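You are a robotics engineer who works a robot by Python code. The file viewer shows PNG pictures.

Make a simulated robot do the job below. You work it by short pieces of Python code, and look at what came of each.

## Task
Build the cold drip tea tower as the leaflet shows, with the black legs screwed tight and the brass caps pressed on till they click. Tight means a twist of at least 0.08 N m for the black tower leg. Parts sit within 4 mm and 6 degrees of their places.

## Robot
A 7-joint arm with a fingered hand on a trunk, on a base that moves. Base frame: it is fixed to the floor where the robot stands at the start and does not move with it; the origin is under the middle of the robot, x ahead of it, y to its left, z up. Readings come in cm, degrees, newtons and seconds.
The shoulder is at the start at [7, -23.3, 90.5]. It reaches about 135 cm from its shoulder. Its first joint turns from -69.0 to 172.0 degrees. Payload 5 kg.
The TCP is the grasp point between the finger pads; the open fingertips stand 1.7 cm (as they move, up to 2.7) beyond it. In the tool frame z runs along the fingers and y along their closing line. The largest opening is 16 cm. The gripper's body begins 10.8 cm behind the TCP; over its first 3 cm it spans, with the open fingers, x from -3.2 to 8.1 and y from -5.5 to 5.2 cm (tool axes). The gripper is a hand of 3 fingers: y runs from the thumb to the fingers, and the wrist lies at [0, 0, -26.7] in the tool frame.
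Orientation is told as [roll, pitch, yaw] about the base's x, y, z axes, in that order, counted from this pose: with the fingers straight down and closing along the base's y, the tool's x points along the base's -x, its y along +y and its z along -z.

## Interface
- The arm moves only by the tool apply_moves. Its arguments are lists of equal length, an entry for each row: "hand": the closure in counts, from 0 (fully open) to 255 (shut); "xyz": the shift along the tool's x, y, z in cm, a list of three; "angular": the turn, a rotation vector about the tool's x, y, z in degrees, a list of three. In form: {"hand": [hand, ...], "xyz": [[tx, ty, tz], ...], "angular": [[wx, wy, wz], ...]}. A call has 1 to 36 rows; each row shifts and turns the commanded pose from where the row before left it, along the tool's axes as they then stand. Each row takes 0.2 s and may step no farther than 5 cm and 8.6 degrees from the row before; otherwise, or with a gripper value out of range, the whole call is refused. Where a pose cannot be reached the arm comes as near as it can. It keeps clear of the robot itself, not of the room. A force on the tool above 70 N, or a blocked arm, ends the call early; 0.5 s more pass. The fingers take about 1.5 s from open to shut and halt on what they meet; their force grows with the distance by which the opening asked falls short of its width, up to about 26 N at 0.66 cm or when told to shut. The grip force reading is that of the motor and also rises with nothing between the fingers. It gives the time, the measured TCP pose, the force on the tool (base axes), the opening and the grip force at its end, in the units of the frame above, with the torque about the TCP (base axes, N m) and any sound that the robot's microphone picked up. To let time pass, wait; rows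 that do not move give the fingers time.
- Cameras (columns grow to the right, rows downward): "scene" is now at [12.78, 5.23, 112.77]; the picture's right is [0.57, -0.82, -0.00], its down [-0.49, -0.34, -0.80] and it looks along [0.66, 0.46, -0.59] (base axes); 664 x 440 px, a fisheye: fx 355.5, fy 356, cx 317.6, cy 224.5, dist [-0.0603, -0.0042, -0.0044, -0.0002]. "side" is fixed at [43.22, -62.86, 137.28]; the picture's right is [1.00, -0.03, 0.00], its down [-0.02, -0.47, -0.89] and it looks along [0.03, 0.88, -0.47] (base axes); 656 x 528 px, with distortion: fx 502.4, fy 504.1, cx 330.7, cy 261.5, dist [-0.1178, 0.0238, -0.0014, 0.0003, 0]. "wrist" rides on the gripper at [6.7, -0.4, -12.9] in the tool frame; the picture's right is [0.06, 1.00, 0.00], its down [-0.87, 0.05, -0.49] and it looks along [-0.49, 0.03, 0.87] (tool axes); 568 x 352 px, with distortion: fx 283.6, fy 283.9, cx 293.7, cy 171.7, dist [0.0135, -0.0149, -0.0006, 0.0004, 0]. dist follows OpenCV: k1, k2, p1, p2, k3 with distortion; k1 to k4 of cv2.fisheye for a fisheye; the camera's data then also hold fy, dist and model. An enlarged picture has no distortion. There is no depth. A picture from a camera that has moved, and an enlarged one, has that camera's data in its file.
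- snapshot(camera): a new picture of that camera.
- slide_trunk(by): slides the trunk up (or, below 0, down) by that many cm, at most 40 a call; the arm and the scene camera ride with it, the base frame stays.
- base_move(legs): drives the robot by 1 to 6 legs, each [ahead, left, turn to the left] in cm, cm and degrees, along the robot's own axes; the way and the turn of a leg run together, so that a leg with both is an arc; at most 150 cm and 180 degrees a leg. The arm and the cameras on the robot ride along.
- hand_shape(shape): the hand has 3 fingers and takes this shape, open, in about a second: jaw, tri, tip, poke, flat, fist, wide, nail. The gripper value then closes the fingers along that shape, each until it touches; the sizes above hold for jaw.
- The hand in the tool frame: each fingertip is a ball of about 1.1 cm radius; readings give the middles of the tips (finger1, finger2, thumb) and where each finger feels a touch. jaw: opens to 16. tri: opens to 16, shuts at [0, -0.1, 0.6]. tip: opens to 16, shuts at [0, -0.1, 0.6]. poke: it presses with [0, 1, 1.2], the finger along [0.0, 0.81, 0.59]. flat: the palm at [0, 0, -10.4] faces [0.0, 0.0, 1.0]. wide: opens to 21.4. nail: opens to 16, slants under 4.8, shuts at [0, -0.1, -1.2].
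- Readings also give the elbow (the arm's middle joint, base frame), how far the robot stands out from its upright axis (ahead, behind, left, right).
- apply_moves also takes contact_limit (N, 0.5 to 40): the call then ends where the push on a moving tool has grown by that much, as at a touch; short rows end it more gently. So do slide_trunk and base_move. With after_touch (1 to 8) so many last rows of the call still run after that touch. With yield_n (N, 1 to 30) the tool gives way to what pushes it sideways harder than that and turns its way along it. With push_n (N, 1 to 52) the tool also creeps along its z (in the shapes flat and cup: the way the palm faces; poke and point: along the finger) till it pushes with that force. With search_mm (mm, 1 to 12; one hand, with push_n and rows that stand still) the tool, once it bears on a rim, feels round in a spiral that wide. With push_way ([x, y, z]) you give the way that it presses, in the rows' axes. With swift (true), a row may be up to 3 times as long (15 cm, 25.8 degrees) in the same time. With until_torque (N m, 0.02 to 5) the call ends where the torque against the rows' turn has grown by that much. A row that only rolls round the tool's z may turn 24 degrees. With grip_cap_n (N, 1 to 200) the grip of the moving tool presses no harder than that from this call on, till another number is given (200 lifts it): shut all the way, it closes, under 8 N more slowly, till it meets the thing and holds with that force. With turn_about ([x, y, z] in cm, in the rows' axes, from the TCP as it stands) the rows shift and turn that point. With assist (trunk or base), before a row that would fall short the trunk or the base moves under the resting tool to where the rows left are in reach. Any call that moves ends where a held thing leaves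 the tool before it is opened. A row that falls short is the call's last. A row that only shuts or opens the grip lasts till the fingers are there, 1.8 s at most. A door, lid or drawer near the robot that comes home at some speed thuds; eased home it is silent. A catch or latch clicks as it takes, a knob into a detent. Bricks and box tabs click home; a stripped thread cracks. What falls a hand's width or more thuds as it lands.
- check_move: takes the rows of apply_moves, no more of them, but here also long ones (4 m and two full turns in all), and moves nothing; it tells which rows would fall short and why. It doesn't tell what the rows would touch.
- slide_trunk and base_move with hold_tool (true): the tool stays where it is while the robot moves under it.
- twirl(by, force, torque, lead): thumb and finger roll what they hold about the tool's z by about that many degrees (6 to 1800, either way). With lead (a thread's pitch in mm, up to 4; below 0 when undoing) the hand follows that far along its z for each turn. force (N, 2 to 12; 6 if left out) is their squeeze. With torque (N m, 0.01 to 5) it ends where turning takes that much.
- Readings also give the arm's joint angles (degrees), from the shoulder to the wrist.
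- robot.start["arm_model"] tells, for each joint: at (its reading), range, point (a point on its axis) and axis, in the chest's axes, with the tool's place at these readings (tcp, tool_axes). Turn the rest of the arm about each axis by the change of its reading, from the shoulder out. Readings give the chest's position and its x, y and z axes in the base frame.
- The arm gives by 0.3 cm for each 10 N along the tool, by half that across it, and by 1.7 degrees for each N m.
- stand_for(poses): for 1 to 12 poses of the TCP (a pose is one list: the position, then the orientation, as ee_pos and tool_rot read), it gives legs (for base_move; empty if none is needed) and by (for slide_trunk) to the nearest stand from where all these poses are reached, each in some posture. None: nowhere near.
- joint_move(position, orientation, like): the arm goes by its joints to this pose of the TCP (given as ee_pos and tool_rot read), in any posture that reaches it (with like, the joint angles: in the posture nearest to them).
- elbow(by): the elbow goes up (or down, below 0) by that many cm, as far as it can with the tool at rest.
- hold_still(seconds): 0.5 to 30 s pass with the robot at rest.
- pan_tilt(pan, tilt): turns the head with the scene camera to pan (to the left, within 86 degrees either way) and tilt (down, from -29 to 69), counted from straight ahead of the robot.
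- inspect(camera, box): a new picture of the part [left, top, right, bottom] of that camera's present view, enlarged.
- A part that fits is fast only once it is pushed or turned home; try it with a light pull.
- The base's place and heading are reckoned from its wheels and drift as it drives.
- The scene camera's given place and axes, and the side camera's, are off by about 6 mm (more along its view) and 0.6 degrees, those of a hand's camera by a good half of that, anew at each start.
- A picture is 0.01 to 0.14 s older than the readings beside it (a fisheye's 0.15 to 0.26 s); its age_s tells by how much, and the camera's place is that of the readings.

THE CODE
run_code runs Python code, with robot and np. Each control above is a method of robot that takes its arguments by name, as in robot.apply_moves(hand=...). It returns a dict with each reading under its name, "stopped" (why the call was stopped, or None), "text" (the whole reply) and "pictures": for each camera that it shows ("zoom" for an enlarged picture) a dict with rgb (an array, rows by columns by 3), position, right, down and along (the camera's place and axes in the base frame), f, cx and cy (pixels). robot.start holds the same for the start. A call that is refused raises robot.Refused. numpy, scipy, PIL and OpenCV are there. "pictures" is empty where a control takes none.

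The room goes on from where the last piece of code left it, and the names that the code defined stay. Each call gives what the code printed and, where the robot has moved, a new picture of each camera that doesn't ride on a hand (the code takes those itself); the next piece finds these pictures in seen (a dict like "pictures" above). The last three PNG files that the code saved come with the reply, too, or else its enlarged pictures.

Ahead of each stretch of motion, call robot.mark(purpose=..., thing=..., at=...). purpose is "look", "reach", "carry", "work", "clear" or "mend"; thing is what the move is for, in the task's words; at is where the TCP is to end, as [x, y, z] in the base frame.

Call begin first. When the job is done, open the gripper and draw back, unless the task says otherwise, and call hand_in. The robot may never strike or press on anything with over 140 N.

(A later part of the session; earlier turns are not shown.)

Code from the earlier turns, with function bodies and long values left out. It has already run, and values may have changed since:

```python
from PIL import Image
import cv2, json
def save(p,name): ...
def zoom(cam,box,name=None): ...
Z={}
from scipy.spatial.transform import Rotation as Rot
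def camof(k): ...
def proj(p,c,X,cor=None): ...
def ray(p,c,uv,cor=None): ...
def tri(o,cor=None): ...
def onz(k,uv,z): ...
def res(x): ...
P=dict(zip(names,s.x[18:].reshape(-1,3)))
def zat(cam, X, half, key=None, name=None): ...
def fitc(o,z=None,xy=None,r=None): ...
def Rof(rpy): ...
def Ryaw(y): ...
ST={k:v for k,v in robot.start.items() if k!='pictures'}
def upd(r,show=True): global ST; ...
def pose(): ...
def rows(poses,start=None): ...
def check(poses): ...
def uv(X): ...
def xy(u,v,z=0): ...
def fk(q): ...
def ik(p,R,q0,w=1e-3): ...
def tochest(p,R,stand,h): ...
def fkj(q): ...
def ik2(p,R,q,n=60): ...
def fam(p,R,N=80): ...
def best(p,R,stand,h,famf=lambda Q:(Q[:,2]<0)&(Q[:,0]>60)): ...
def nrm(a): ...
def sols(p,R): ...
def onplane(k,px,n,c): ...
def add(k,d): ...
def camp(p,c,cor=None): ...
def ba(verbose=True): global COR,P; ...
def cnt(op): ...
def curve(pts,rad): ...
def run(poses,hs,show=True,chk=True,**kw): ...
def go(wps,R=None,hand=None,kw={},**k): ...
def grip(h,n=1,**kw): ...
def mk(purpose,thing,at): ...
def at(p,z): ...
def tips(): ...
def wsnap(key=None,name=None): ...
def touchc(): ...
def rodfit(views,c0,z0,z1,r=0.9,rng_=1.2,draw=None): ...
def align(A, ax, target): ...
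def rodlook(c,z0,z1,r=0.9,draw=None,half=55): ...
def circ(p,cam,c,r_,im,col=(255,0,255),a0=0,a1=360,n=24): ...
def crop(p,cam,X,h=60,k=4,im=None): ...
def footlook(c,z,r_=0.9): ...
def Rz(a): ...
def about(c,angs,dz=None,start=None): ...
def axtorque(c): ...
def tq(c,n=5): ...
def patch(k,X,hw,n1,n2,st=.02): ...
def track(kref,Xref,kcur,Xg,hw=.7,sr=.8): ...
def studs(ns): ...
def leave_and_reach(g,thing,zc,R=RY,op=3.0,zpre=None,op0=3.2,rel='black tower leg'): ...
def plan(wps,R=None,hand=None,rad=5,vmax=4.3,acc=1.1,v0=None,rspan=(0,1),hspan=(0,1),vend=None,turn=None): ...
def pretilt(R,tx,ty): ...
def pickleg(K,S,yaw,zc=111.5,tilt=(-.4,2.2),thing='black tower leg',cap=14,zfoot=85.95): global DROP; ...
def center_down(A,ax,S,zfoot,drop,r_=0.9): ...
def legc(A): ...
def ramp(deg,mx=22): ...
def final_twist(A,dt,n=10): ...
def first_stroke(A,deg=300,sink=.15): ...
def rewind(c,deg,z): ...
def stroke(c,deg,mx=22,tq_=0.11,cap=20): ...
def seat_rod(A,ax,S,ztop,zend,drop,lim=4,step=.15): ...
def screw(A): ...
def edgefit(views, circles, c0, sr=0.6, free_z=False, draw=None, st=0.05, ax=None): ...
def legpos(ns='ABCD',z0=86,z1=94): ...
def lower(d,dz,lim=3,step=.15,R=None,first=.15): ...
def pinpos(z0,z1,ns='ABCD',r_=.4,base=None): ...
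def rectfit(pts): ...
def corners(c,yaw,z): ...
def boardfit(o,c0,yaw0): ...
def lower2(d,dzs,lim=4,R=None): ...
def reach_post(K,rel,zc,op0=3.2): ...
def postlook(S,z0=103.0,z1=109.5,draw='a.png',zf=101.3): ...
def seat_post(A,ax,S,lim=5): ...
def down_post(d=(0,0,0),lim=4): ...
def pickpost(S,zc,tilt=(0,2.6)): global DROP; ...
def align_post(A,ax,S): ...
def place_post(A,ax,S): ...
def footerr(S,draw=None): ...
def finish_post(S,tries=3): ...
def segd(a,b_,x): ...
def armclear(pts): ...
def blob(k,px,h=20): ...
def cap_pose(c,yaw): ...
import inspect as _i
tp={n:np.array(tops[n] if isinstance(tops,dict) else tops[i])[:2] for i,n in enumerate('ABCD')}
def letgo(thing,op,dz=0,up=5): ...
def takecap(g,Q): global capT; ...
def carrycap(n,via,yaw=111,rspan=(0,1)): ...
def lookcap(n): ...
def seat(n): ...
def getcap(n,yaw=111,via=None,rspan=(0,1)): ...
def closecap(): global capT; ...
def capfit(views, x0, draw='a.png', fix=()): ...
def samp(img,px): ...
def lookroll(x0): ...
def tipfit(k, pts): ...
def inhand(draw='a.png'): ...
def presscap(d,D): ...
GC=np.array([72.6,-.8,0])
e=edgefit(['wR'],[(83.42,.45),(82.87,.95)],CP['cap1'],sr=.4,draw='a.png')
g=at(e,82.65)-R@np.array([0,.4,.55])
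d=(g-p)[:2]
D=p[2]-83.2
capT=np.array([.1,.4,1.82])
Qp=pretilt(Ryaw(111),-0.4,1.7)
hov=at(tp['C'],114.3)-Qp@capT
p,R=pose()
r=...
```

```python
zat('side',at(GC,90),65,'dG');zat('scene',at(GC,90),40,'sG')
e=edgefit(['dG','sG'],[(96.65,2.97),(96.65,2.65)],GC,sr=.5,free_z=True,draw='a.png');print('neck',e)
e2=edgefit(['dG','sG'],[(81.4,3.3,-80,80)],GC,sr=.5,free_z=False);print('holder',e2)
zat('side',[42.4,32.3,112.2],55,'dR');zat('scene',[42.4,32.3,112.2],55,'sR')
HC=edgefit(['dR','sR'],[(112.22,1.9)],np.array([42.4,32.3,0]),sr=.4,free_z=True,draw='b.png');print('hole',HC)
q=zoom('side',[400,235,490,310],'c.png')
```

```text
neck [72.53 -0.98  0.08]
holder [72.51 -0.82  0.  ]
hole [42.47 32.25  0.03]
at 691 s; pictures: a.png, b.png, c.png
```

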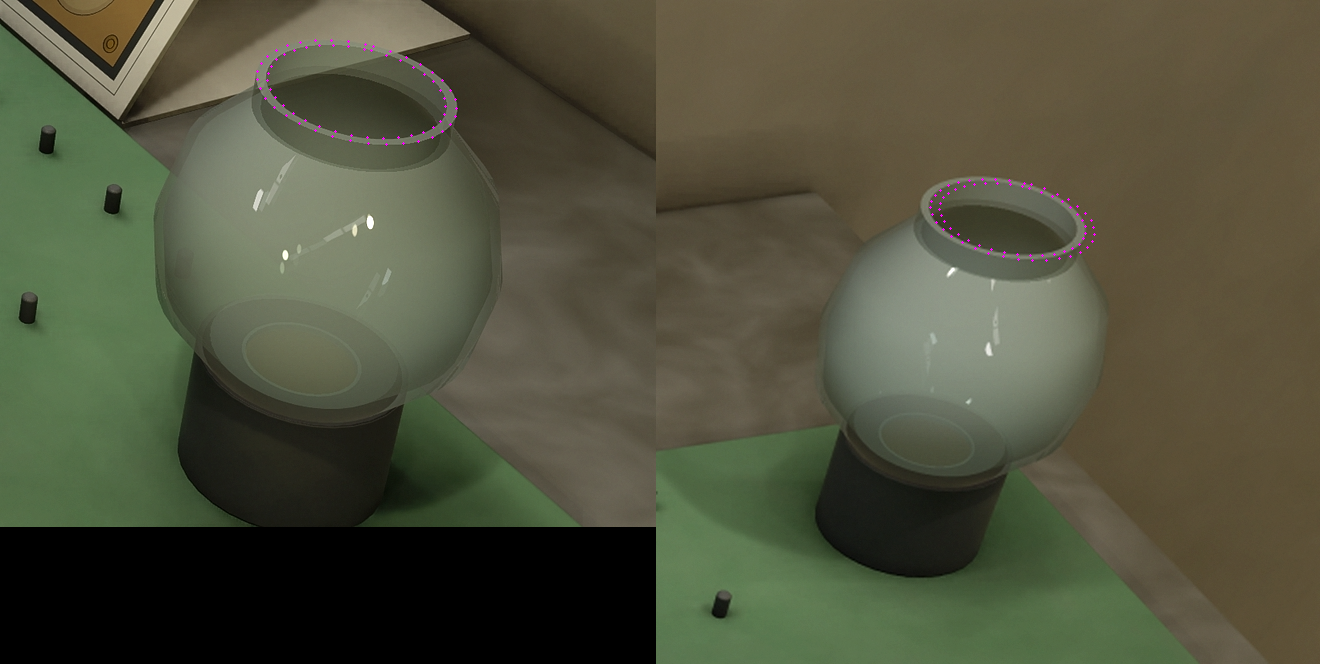

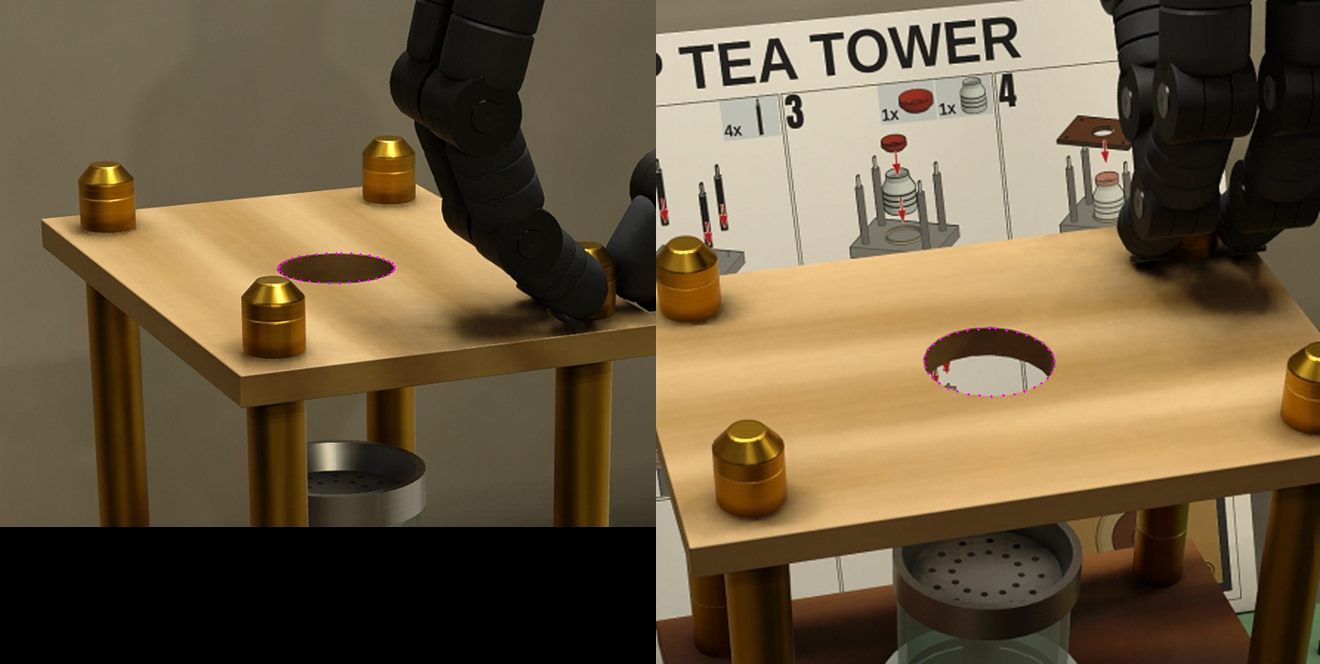

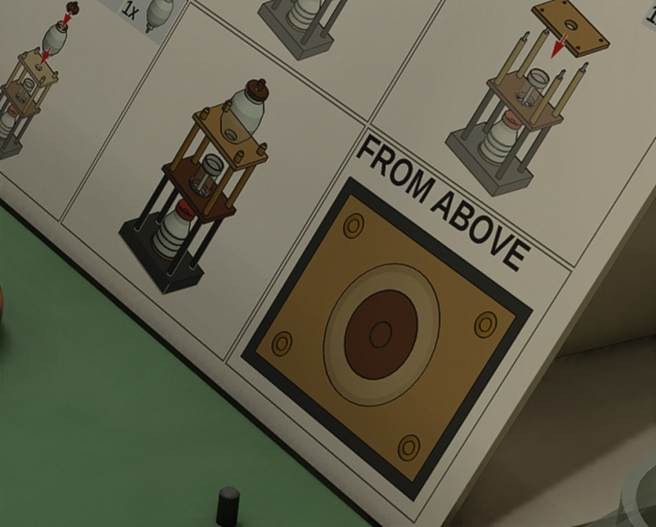

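```python
GC=np.array([72.57,-.82,0])
def silr(k,px):
    o,d=ray(Z[k],camof(k),px);t=((GC-o)[:2]@d[:2])/(d[:2]@d[:2]);X_=o+t*d;return X_
poly=np.array([(255,85),(230,98),(200,118),(188,135),(162,182),(154,220),(156,290),(172,325),(200,360),(250,402),(330,428),(405,408),(430,397),(445,385),(475,345),(502,278),(500,205),(482,165),(452,122),(457,105),(400,50),(300,42)],np.float32)
for z in np.arange(86,96,.75):
    rr=max(r_ for r_ in np.arange(2,6,.02) if all(cv2.pointPolygonTest(poly,tuple(map(float,q)),True)>-1 for q in proj(Z['dG'],'side',at(GC,z)+r_*np.c_[np.cos(np.linspace(0,6.28,48)),np.sin(np.linspace(0,6.28,48)),np.zeros(48)])) or r_<2.01)
    print(z,round(rr,2))
print(uv(GC),[uv(at(P[k],0)) for k in('K4','G4')])
q=zoom('side',[385,232,425,272],'c.png')
```

```text
86.0 3.06
86.75 3.8
87.5 4.44
88.25 4.9
89.0 5.12
89.75 5.22
90.5 5.3
91.25 5.32
92.0 5.18
92.75 4.96
93.5 4.72
94.25 4.18
95.0 3.52
95.75 3.0
[ 67.46 -26.77   0.  ] [array([ 71. , -16.7,   0. ]), array([ 63.96, -16.71,   0.  ])]
at 691 s; pictures: c.png
```

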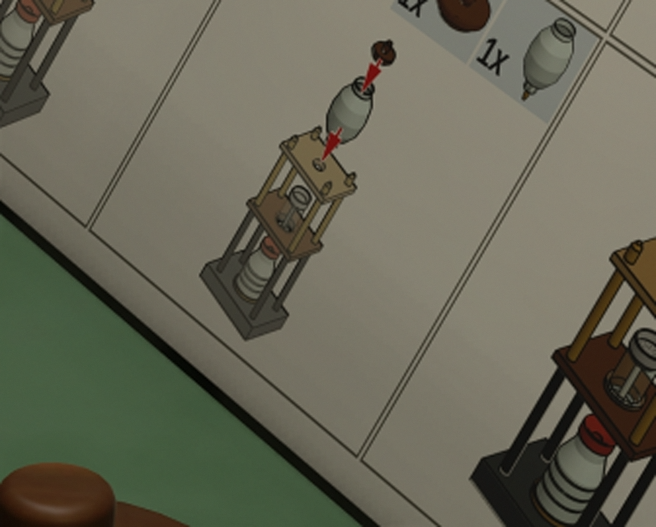

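```python
p,R=pose();mk('clear','brass cap',p+[0,0,5]);h1=cnt(3.0)
r=run([(p+[0,0,.2],R),(p+[0,0,.35],R),(p+[0,0,.5],R)],[h1]*3,chk=False)
p,R=pose();Q=pretilt(Ryaw(111),0,0.6);g=at(GC,89.55)-Q@np.array([0,.05,.55]);print(g)
mk('reach','globe',g)
r=go([at(p,120),np.array([62,11,118.]),at(g,108),at(g,99),g],Q,cnt(13.6),rad=6,vmax=3.8,acc=.8,hspan=(.08,.5))
wsnap('w0','w.png');print(tips())
zat('side',at(GC,92),85,'dG','d.png');zat('scene',at(GC,92),55,'sG','s.png')
```

```text
clock: 692.4 | ee_pos: [50.6, 27.03, 114.07] | tool_rot: [1.9, -0.5, 110.6] | force: [0.0, 0.2, 0.2] | ft_torque: [0.04, 0.03, 0.0] | opening: 2.94 | finger_force: 0.0 | fingertips: [[1.5, 2.53, 0.62], [-1.56, 2.5, 0.61], [0.06, -2.52, 0.48]] | joint angles: [138.8, 25.3, -125.5, 105.1, -68.6, 40.4, -25.6] | elbow: [28.86, -10.27, 158.49] | joints allow a turn about the tool's z of: [200.0, -150.0] | robot x, y, heading: [-22.33, 24.6, 11.7] | stops so far: 1
[72.62 -0.8  90.1 ]
clock: 697.1 | ee_pos: [72.86, -0.79, 90.15] | tool_rot: [0.7, -0.2, 111.2] | force: [-0.6, -0.7, -0.8] | ft_torque: [0.03, -0.01, -0.02] | opening: 13.44 | finger_force: 0.1 | fingertips: [[1.5, 7.85, 0.57], [-1.55, 7.83, 0.55], [0.06, -7.93, 0.46]] | joint angles: [116.6, 40.2, -132.1, 80.9, -69.6, 23.4, -62.0] | elbow: [36.41, -21.44, 138.6] | joints allow a turn about the tool's z of: [240.0, -110.0] | robot x, y, heading: [-22.33, 24.6, 11.7] | stops so far: 1
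[[66.08 -5.03 89.67]
 [64.99 -2.18 89.7 ]
 [80.27  2.02 89.59]]
at 697 s; pictures: scene, side, w.png, d.png, s.png
```

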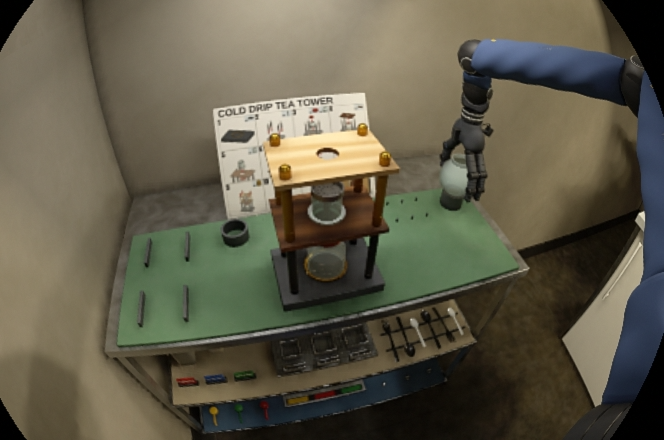

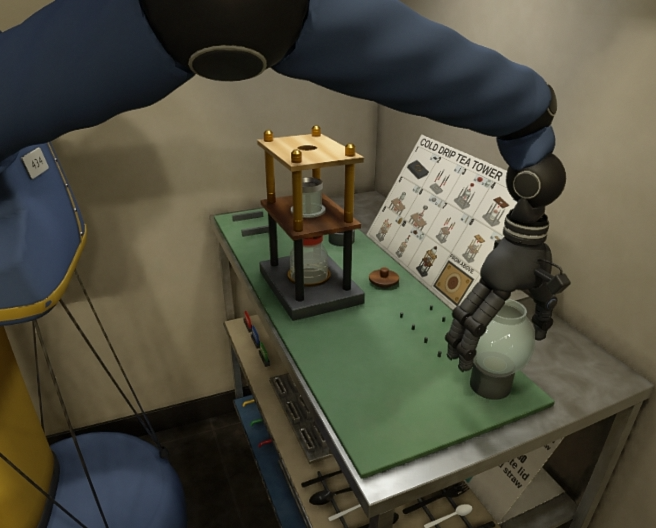

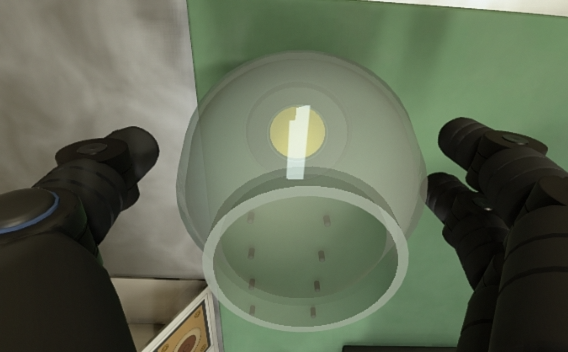

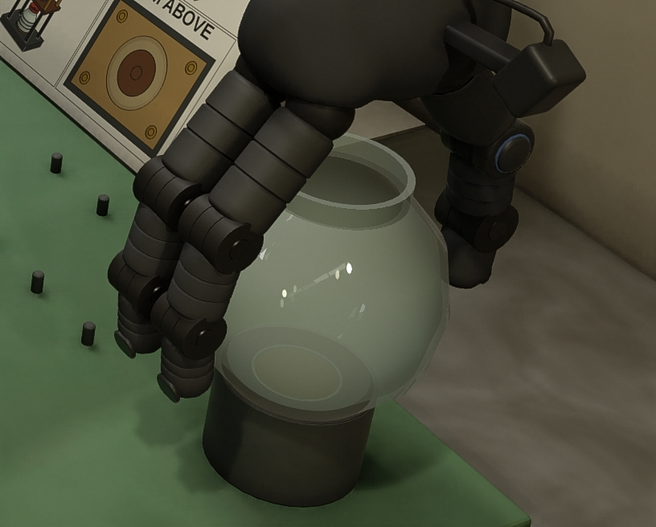

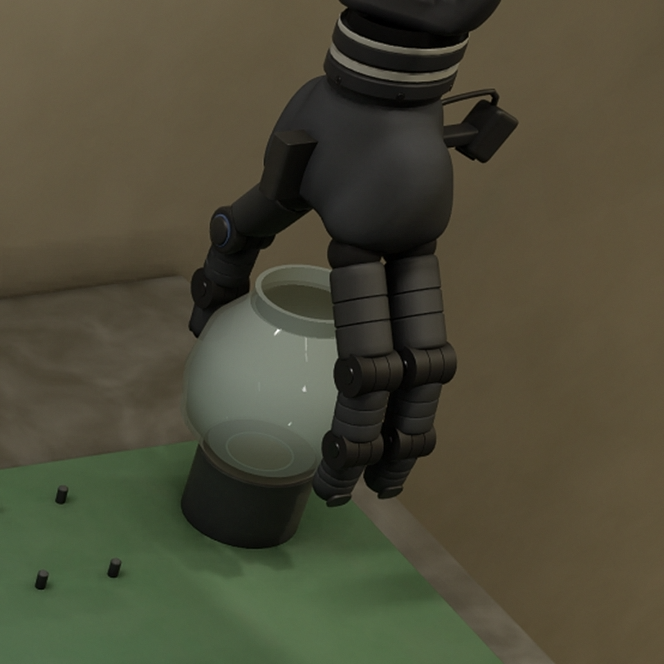

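```python
en=edgefit(['w0'],[(96.7,2.97),(96.7,2.65)],GC,sr=.5,free_z=True,draw='a.png');print('neck',en)
eb=edgefit(['w0'],[(86.1,1.8)],GC,sr=.5,free_z=False,draw='b.png');print('spigot',eb)
p,R=pose();print(R.T@(at(en,96.7+en[2])-p),R.T@(at(eb,86.1)-p))
```

```text
neck [72.59 -0.83 -0.01]
spigot [72.74 -0.91  0.  ]
[-0.08  0.34 -6.54] [0.08 0.11 4.05]
at 697 s; pictures: a.png, b.png
```

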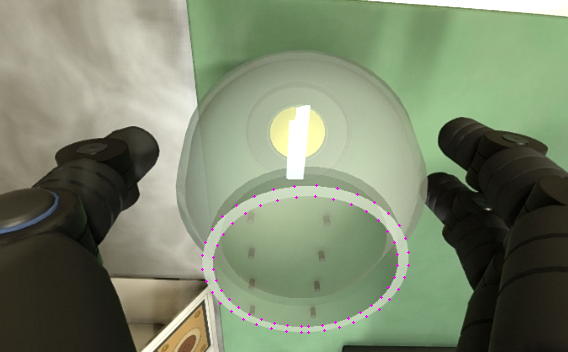

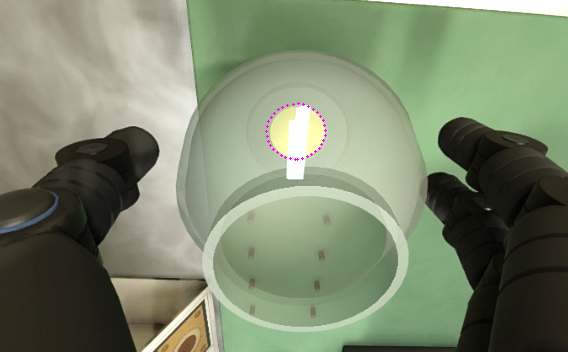

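```python
p,R=pose();q=p+R@np.array([0,.15,0])
r=run([(q,R)]*4,[cnt(12.2),cnt(11.2),255,255],grip_cap_n=12)
p,R=pose();print([None if t is None else p+R@np.array(t) for t in ST['touch']])
wsnap('w0','w.png');en=edgefit(['w0'],[(96.7,2.97),(96.7,2.65)],GC,sr=.5,free_z=True);print('neck',en)
zat('side',at(GC,92),85,'dG','d.png')
```

```text
clock: 699.8 | ee_pos: [72.57, -0.79, 90.07] | tool_rot: [0.7, -0.1, 111.2] | force: [-0.7, -0.7, -0.1] | mean force: [-0.56, -0.28, 0.05] | ft_torque: [0.0, 0.0, -0.01] | opening: 9.59 | finger_force: 12.2 | fingertips: [[1.54, 5.7, 0.65], [-1.46, 5.8, 0.61], [0.09, -6.17, 0.52]] | touch: [[1.51, 5.05, 0.52], [-1.57, 4.93, 0.53], [0.01, -5.24, -0.34]] | joint angles: [116.6, 40.4, -132.1, 81.3, -69.6, 23.2, -61.8] | elbow: [36.56, -21.88, 138.48] | joints allow a turn about the tool's z of: [240.0, -110.0] | robot x, y, heading: [-22.33, 24.6, 11.7] | stops so far: 1
[array([68.4 , -4.03, 89.61]), array([67.4 , -1.11, 89.6 ]), array([77.46,  1.1 , 90.35])]
neck [72.56 -0.73 -0.05]
at 700 s; pictures: scene, side, w.png, d.png
```

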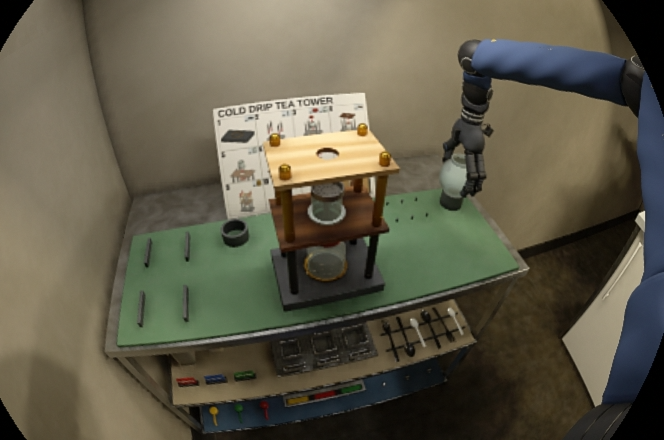

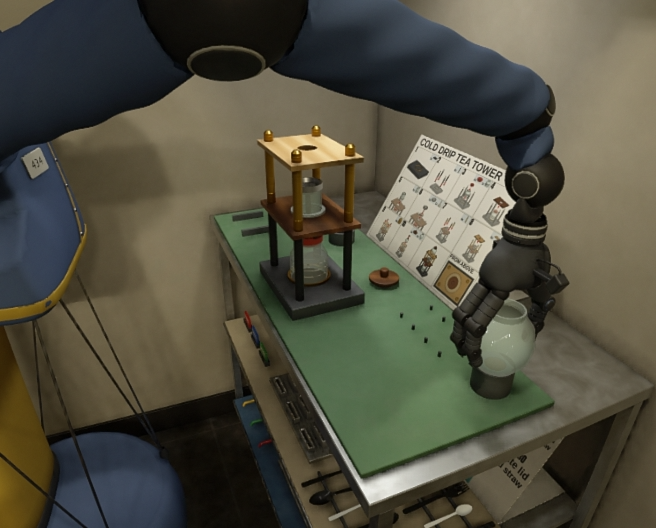

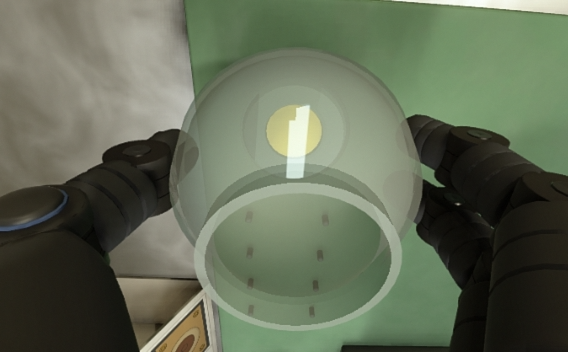

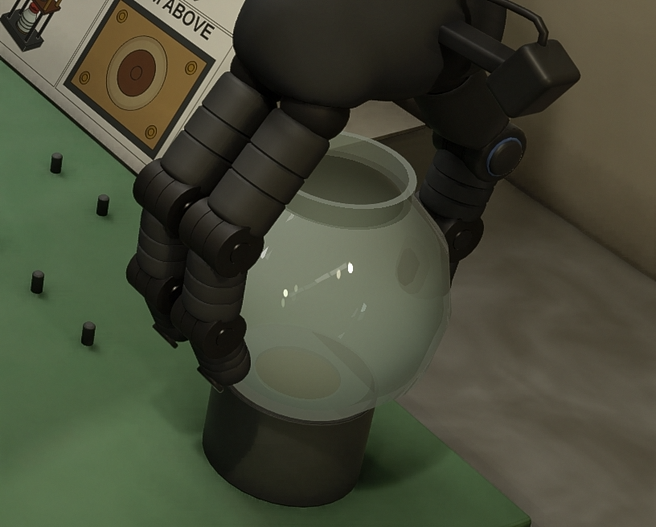

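```python
p,R=pose();p0g,R0g=p,R
baseT=R.T@(at(GC,86.05)-p);neckT=R.T@(at(en,96.68)-p);print(baseT,neckT)
mk('carry','globe',at(HC,112.25)-R@baseT)
r=run([(p+[0,0,z],R) for z in(.15,.45,.9,1.6,2.5,3.6,4.8,6,7,7.7,8)],[255]*11)
p,R=pose();b=p+R@baseT
zat('side',b,75,'dG','d.png');zat('scene',b,55,'sG','s.png');wsnap('w0');print(edgefit(['w0'],[(b[2]+10.63,2.97),(b[2]+10.63,2.65)],p+R@neckT,sr=.5,free_z=True),p+R@neckT)
```

```text
[ 0.03 -0.04  4.02] [-0.07  0.07 -6.61]
clock: 702.5 | ee_pos: [72.68, -0.8, 98.15] | tool_rot: [0.7, -0.2, 111.2] | force: [0.1, 0.1, -2.1] | ft_torque: [0.01, 0.05, 0.05] | opening: 9.51 | finger_force: 11.9 | fingertips: [[1.54, 5.7, 0.65], [-1.46, 5.8, 0.61], [0.09, -6.17, 0.52]] | touch: [[1.58, 4.98, 0.59], [-1.53, 4.97, 0.45], [0.03, -5.19, -0.35]] | joint angles: [121.8, 39.6, -131.9, 80.2, -74.6, 27.0, -64.0] | elbow: [35.06, -21.37, 142.63] | joints allow a turn about the tool's z of: [240.0, -110.0] | robot x, y, heading: [-22.33, 24.6, 11.7] | stops so far: 1
[72.65 -0.75  0.01] [ 72.67  -0.75 104.76]
at 702 s; pictures: scene, side, d.png, s.png
```

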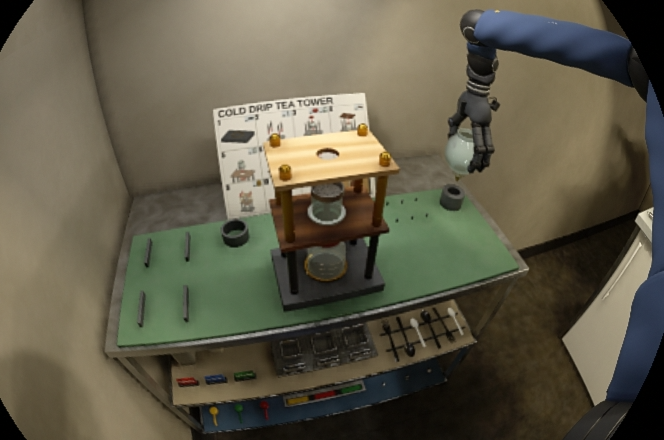

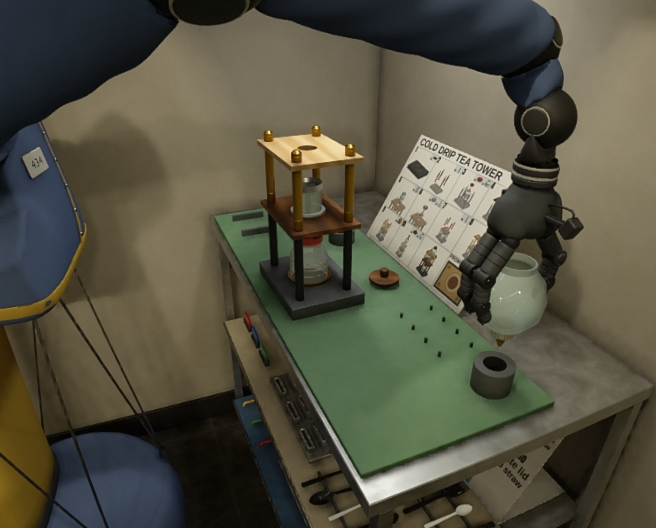

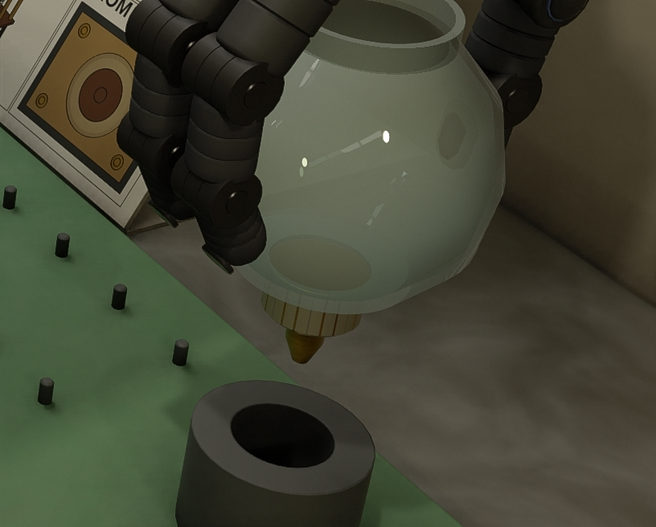

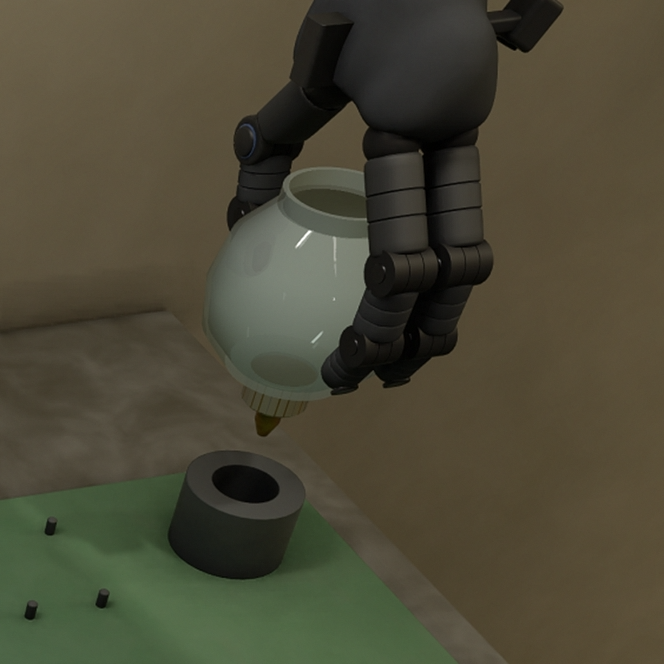

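```python
tipW=tri({'dG':(303,361),'sG':(263,434)});print('nozzle tip',tipW,b[2]-tipW[2])
es=edgefit(['dG','sG'],[(b[2]-1.8,1.75,-80,80)],b,sr=.3,free_z=True,draw='b.png');print('spigot end',es)
Ln=b[2]-tipW[2]
R=R0g;hov=at(HC,112.25+2.9)-R@baseT;zc=114.4+2.2+Ln+baseT[2];print(hov,zc)
r=go([p+[-1,.5,5],np.array([58,7,zc-1.5]),np.array([50,19,zc]),at(hov,zc),hov],R,rad=6,vmax=3.3,acc=.65)
p,R=pose();b=p+R@baseT
zat('side',b-[0,0,1.5],55,'dR','d.png');zat('scene',b-[0,0,1.5],55,'sR','s.png');wsnap('w0','w.png')
```

```text
nozzle tip [72.81 -0.81 89.52] 4.610667072746182
spigot end [72.72 -0.72 -0.42]
[ 42.47  32.28 119.17] 125.2304446627677
clock: 707.8 | ee_pos: [42.32, 32.17, 118.85] | tool_rot: [0.7, -0.1, 111.2] | force: [0.4, 0.4, -2.4] | ft_torque: [-0.01, 0.02, -0.01] | opening: 9.33 | finger_force: 12.7 | fingertips: [[1.58, 5.68, 0.65], [-1.43, 5.7, 0.62], [-0.05, -5.94, 0.53]] | touch: [[1.11, 4.91, 0.48], [-1.49, 4.89, 0.47], [0.02, -5.16, -0.41]] | joint angles: [142.5, 23.2, -118.0, 110.9, -68.9, 43.0, -15.7] | elbow: [26.35, -8.6, 161.93] | joints allow a turn about the tool's z of: [190.0, -160.0] | robot x, y, heading: [-22.34, 24.6, 11.7] | stops so far: 1
at 708 s; pictures: scene, side, d.png, s.png, w.png
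```

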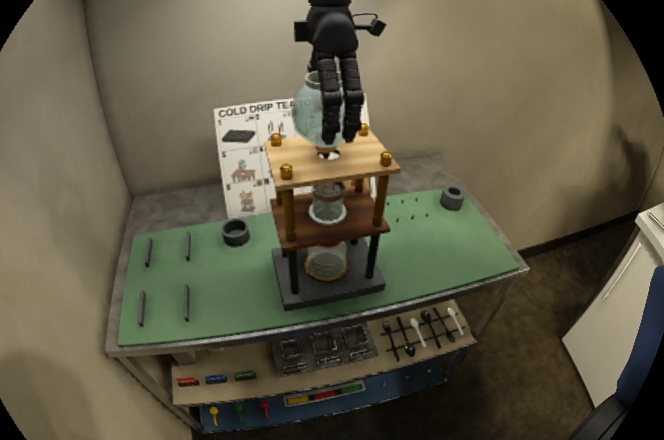

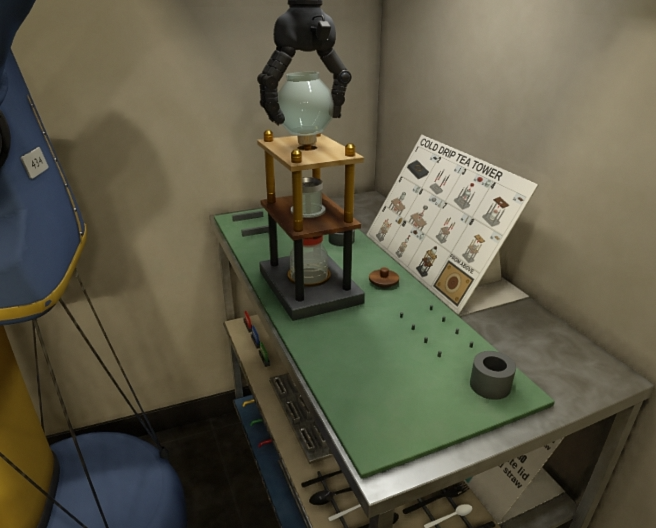

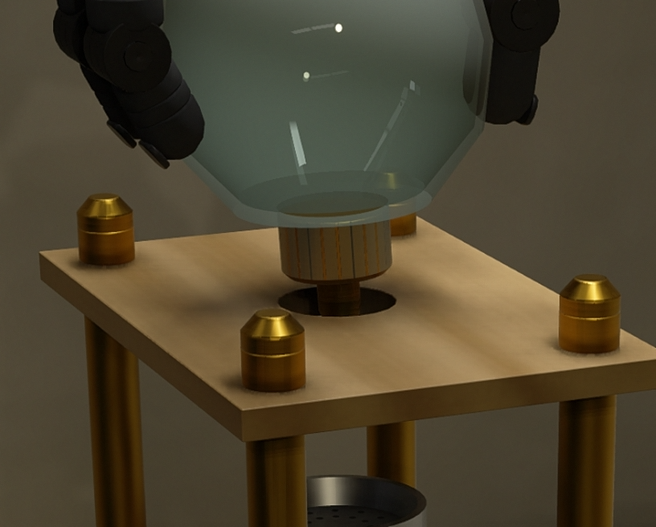

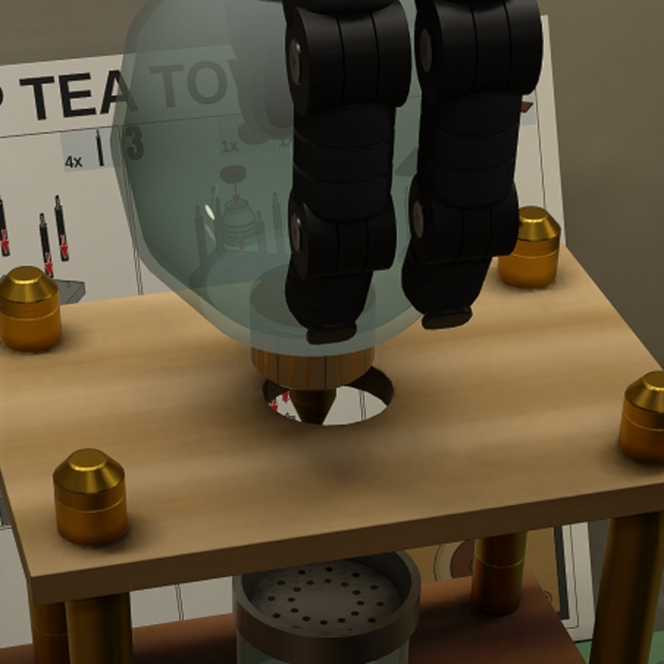

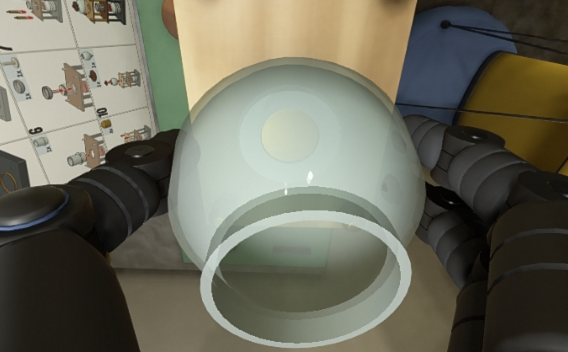

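```python
A_,ax_=rodfit(['dR','sR'],at(HC,0)+[0,.45,0],113.2,114.6,r=1.78,rng_=.5,draw='a.png');print('spigot',A_,ax_)
nk=p+R@neckT;en=edgefit(['w0'],[(nk[2],2.97),(nk[2],2.65)],nk+[-.3,.6,0],sr=.8,free_z=True,draw='b.png');print('neck',en,nk)
eb=edgefit(['w0'],[(b[2],1.78)],b+[-.1,.4,0],sr=.5);print('base',eb,b)
zat('side',nk,55,'dN');e3=edgefit(['dN','w0'],[(nk[2],2.97),(nk[2],2.65)],at(en,0),sr=.3,free_z=True,draw='c.png');print(e3)
```

```text
spigot [ 42.48  32.73 113.2 ] [-0.03  0.01  1.  ]
neck [41.81 33.14  0.27] [ 42.31  32.23 125.46]
base [42.3  32.77  0.  ] [ 42.32  32.14 114.83]
[41.69 33.21  0.  ]
at 708 s; pictures: a.png, b.png, c.png
```

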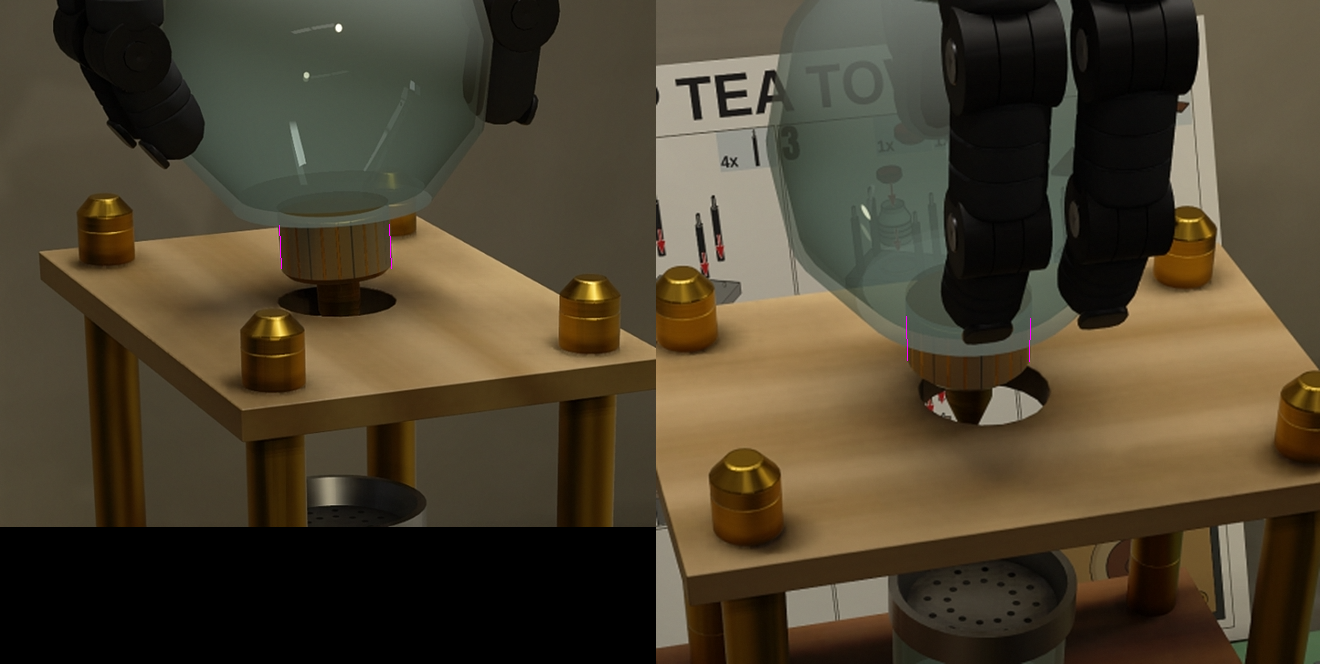

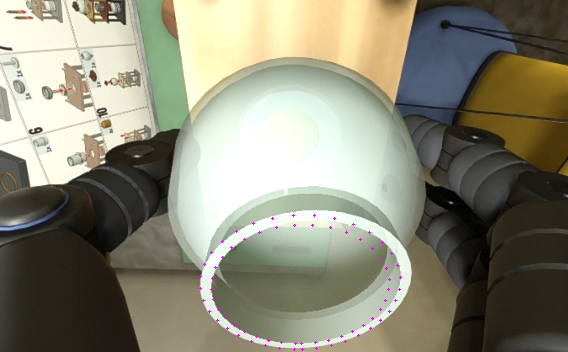

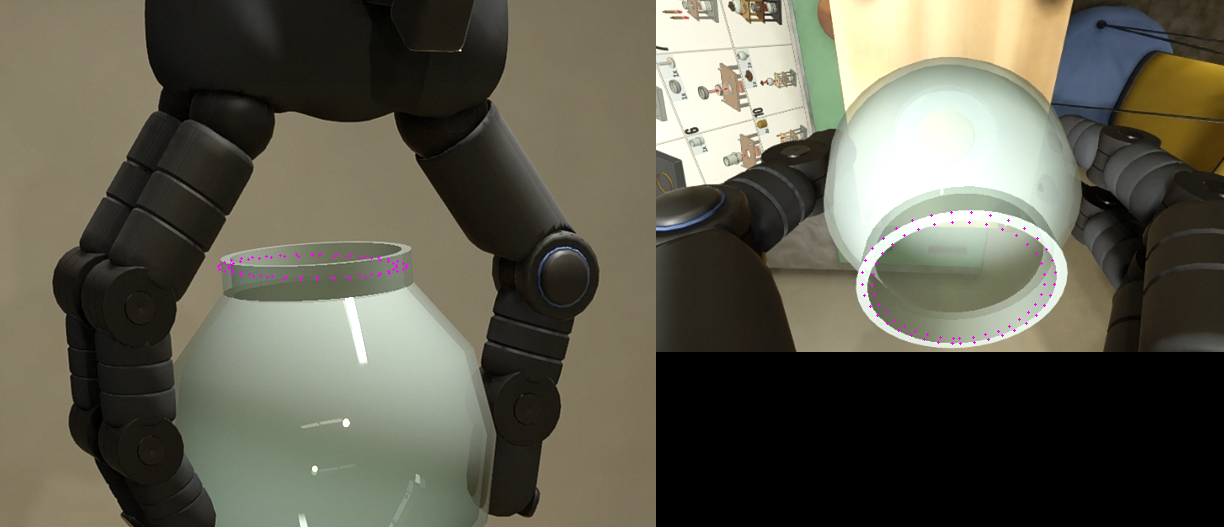

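```python
p,R=pose();ax=nrm(np.array([-.05,.026,1]));A0=np.array([42.49,32.72,113.0])
q,Q=align(A0,ax,at(HC,112.85))
rv=Rot.from_matrix(Q@R.T).as_rotvec();aT=R.T@(A0-p)
ps=[]
for f in(.25,.65,1):
    Q_=Rot.from_rotvec(rv*f).as_matrix()@R;ps.append((A0+(at(HC,112.85)-A0)*f-Q_@aT,Q_))
ps+=[(q-[0,0,z],Q) for z in(.2,.45,.7,1.0,1.4,1.8,2.15,2.4,2.55,2.7,2.82,2.94,3.06)]
r=run(ps,[255]*len(ps),contact_limit=3.5)
p,R=pose();print(p+R@aT)
b=at(HC,113)
zat('side',b,55,'dR','d.png');zat('scene',b,55,'sR','s.png');wsnap('w0','w.png')
```

```text
clock: 711.8 | ee_pos: [42.61, 31.68, 115.84] | tool_rot: [2.8, -2.4, 111.1] | force: [-0.1, 0.6, -0.8] | ft_torque: [0.01, 0.01, 0.0] | opening: 9.29 | finger_force: 12.3 | fingertips: [[1.53, 5.61, 0.59], [-1.43, 5.7, 0.62], [-0.05, -5.94, 0.53]] | touch: [[1.06, 4.89, 0.51], [-1.57, 4.91, 0.55], [0.04, -5.15, -0.43]] | joint angles: [139.8, 24.9, -118.7, 111.5, -67.0, 42.5, -15.7] | elbow: [28.17, -9.81, 159.37] | joints allow a turn about the tool's z of: [190.0, -160.0] | robot x, y, heading: [-22.33, 24.6, 11.7] | stops so far: 1 | stopped in row 16: the force on the tool changed by as much as was asked; the commanded pose now lies on the row's line, as far along as the tool got
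[ 42.5   32.37 110.  ]
at 712 s; pictures: scene, side, d.png, s.png, w.png
```

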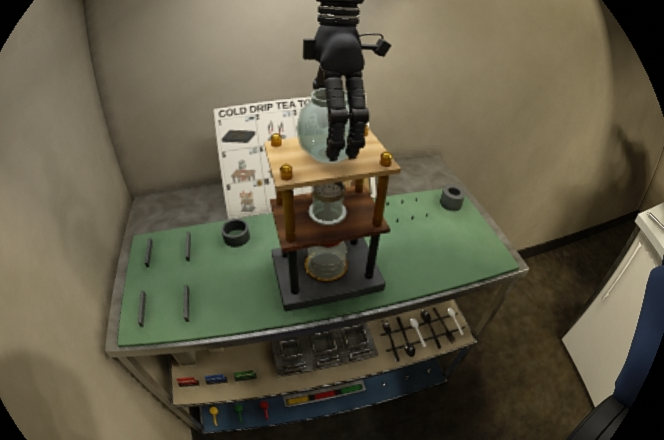

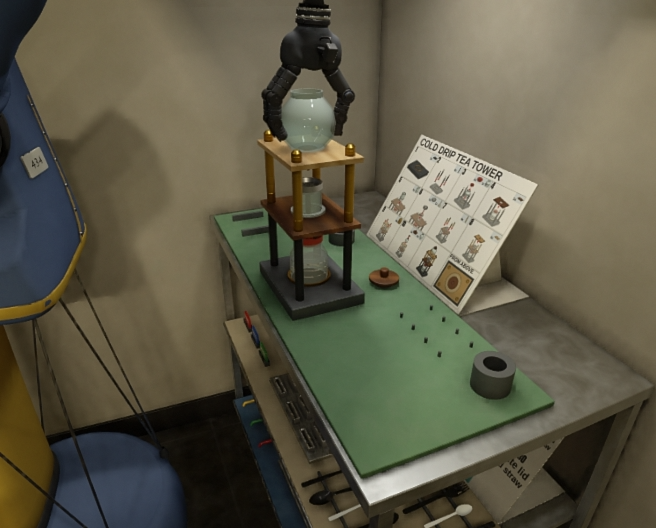

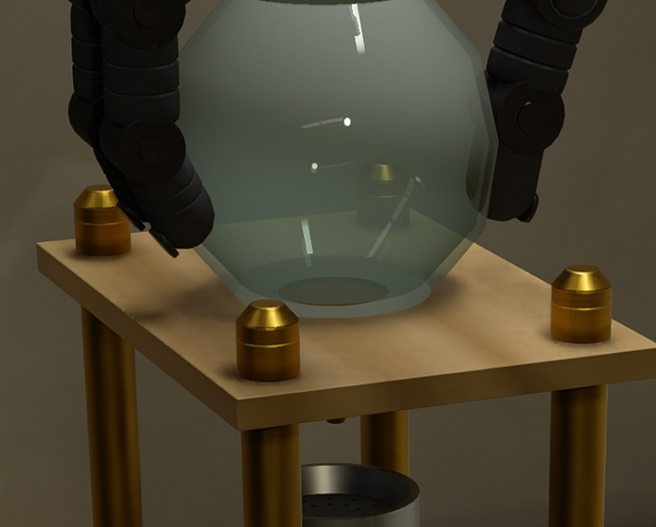

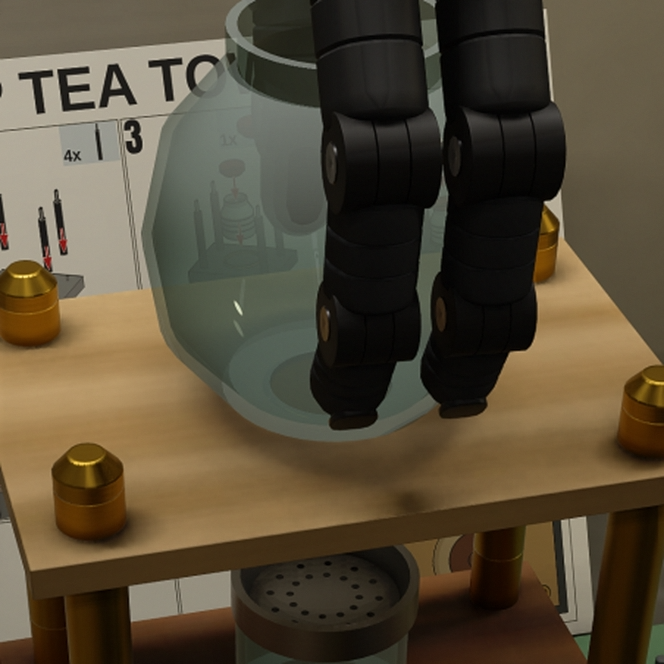

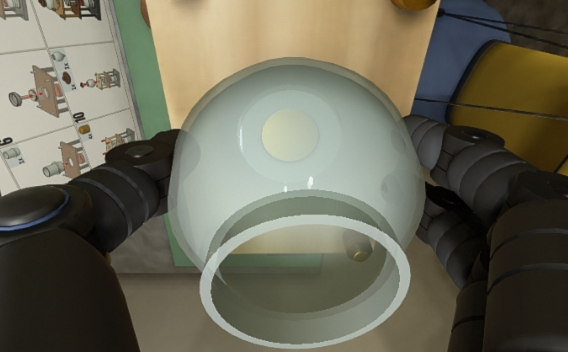

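```python
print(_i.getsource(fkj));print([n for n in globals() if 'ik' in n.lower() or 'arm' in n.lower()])
LC=np.array([59.1,34.05,0]);zat('side',at(LC,83),55,'dL')
Image.fromarray(crop(Z['dL'],'side',at(LC,83),110,4,np.clip(Z['dL']['rgb']*1.8,0,255).astype(np.uint8))).save('a.png')
A_=np.array(ST['chest axes']);J=fkj(np.array(ST['joint angles']))[2]@A_+ST['chest position'];print(J,pose()[0])
print(uv(at(HC,0)),[uv(at(tp[n],0)) for n in 'BC'],[uv(P['c'+n]) for n in 'BC'])
```

```text
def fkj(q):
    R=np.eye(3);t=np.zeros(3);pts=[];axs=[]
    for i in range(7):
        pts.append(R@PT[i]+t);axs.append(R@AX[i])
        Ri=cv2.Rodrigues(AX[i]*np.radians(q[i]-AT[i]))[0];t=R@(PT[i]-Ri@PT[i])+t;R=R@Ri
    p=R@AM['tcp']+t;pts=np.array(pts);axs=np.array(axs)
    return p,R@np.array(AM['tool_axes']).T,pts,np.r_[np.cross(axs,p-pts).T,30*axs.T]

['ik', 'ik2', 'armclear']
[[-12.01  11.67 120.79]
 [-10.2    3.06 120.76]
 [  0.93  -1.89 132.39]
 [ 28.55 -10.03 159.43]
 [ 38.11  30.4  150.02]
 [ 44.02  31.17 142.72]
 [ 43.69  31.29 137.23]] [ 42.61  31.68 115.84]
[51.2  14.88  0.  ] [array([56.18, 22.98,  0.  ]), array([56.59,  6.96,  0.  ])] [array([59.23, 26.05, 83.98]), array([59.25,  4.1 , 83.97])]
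at 712 s; pictures: a.png
```

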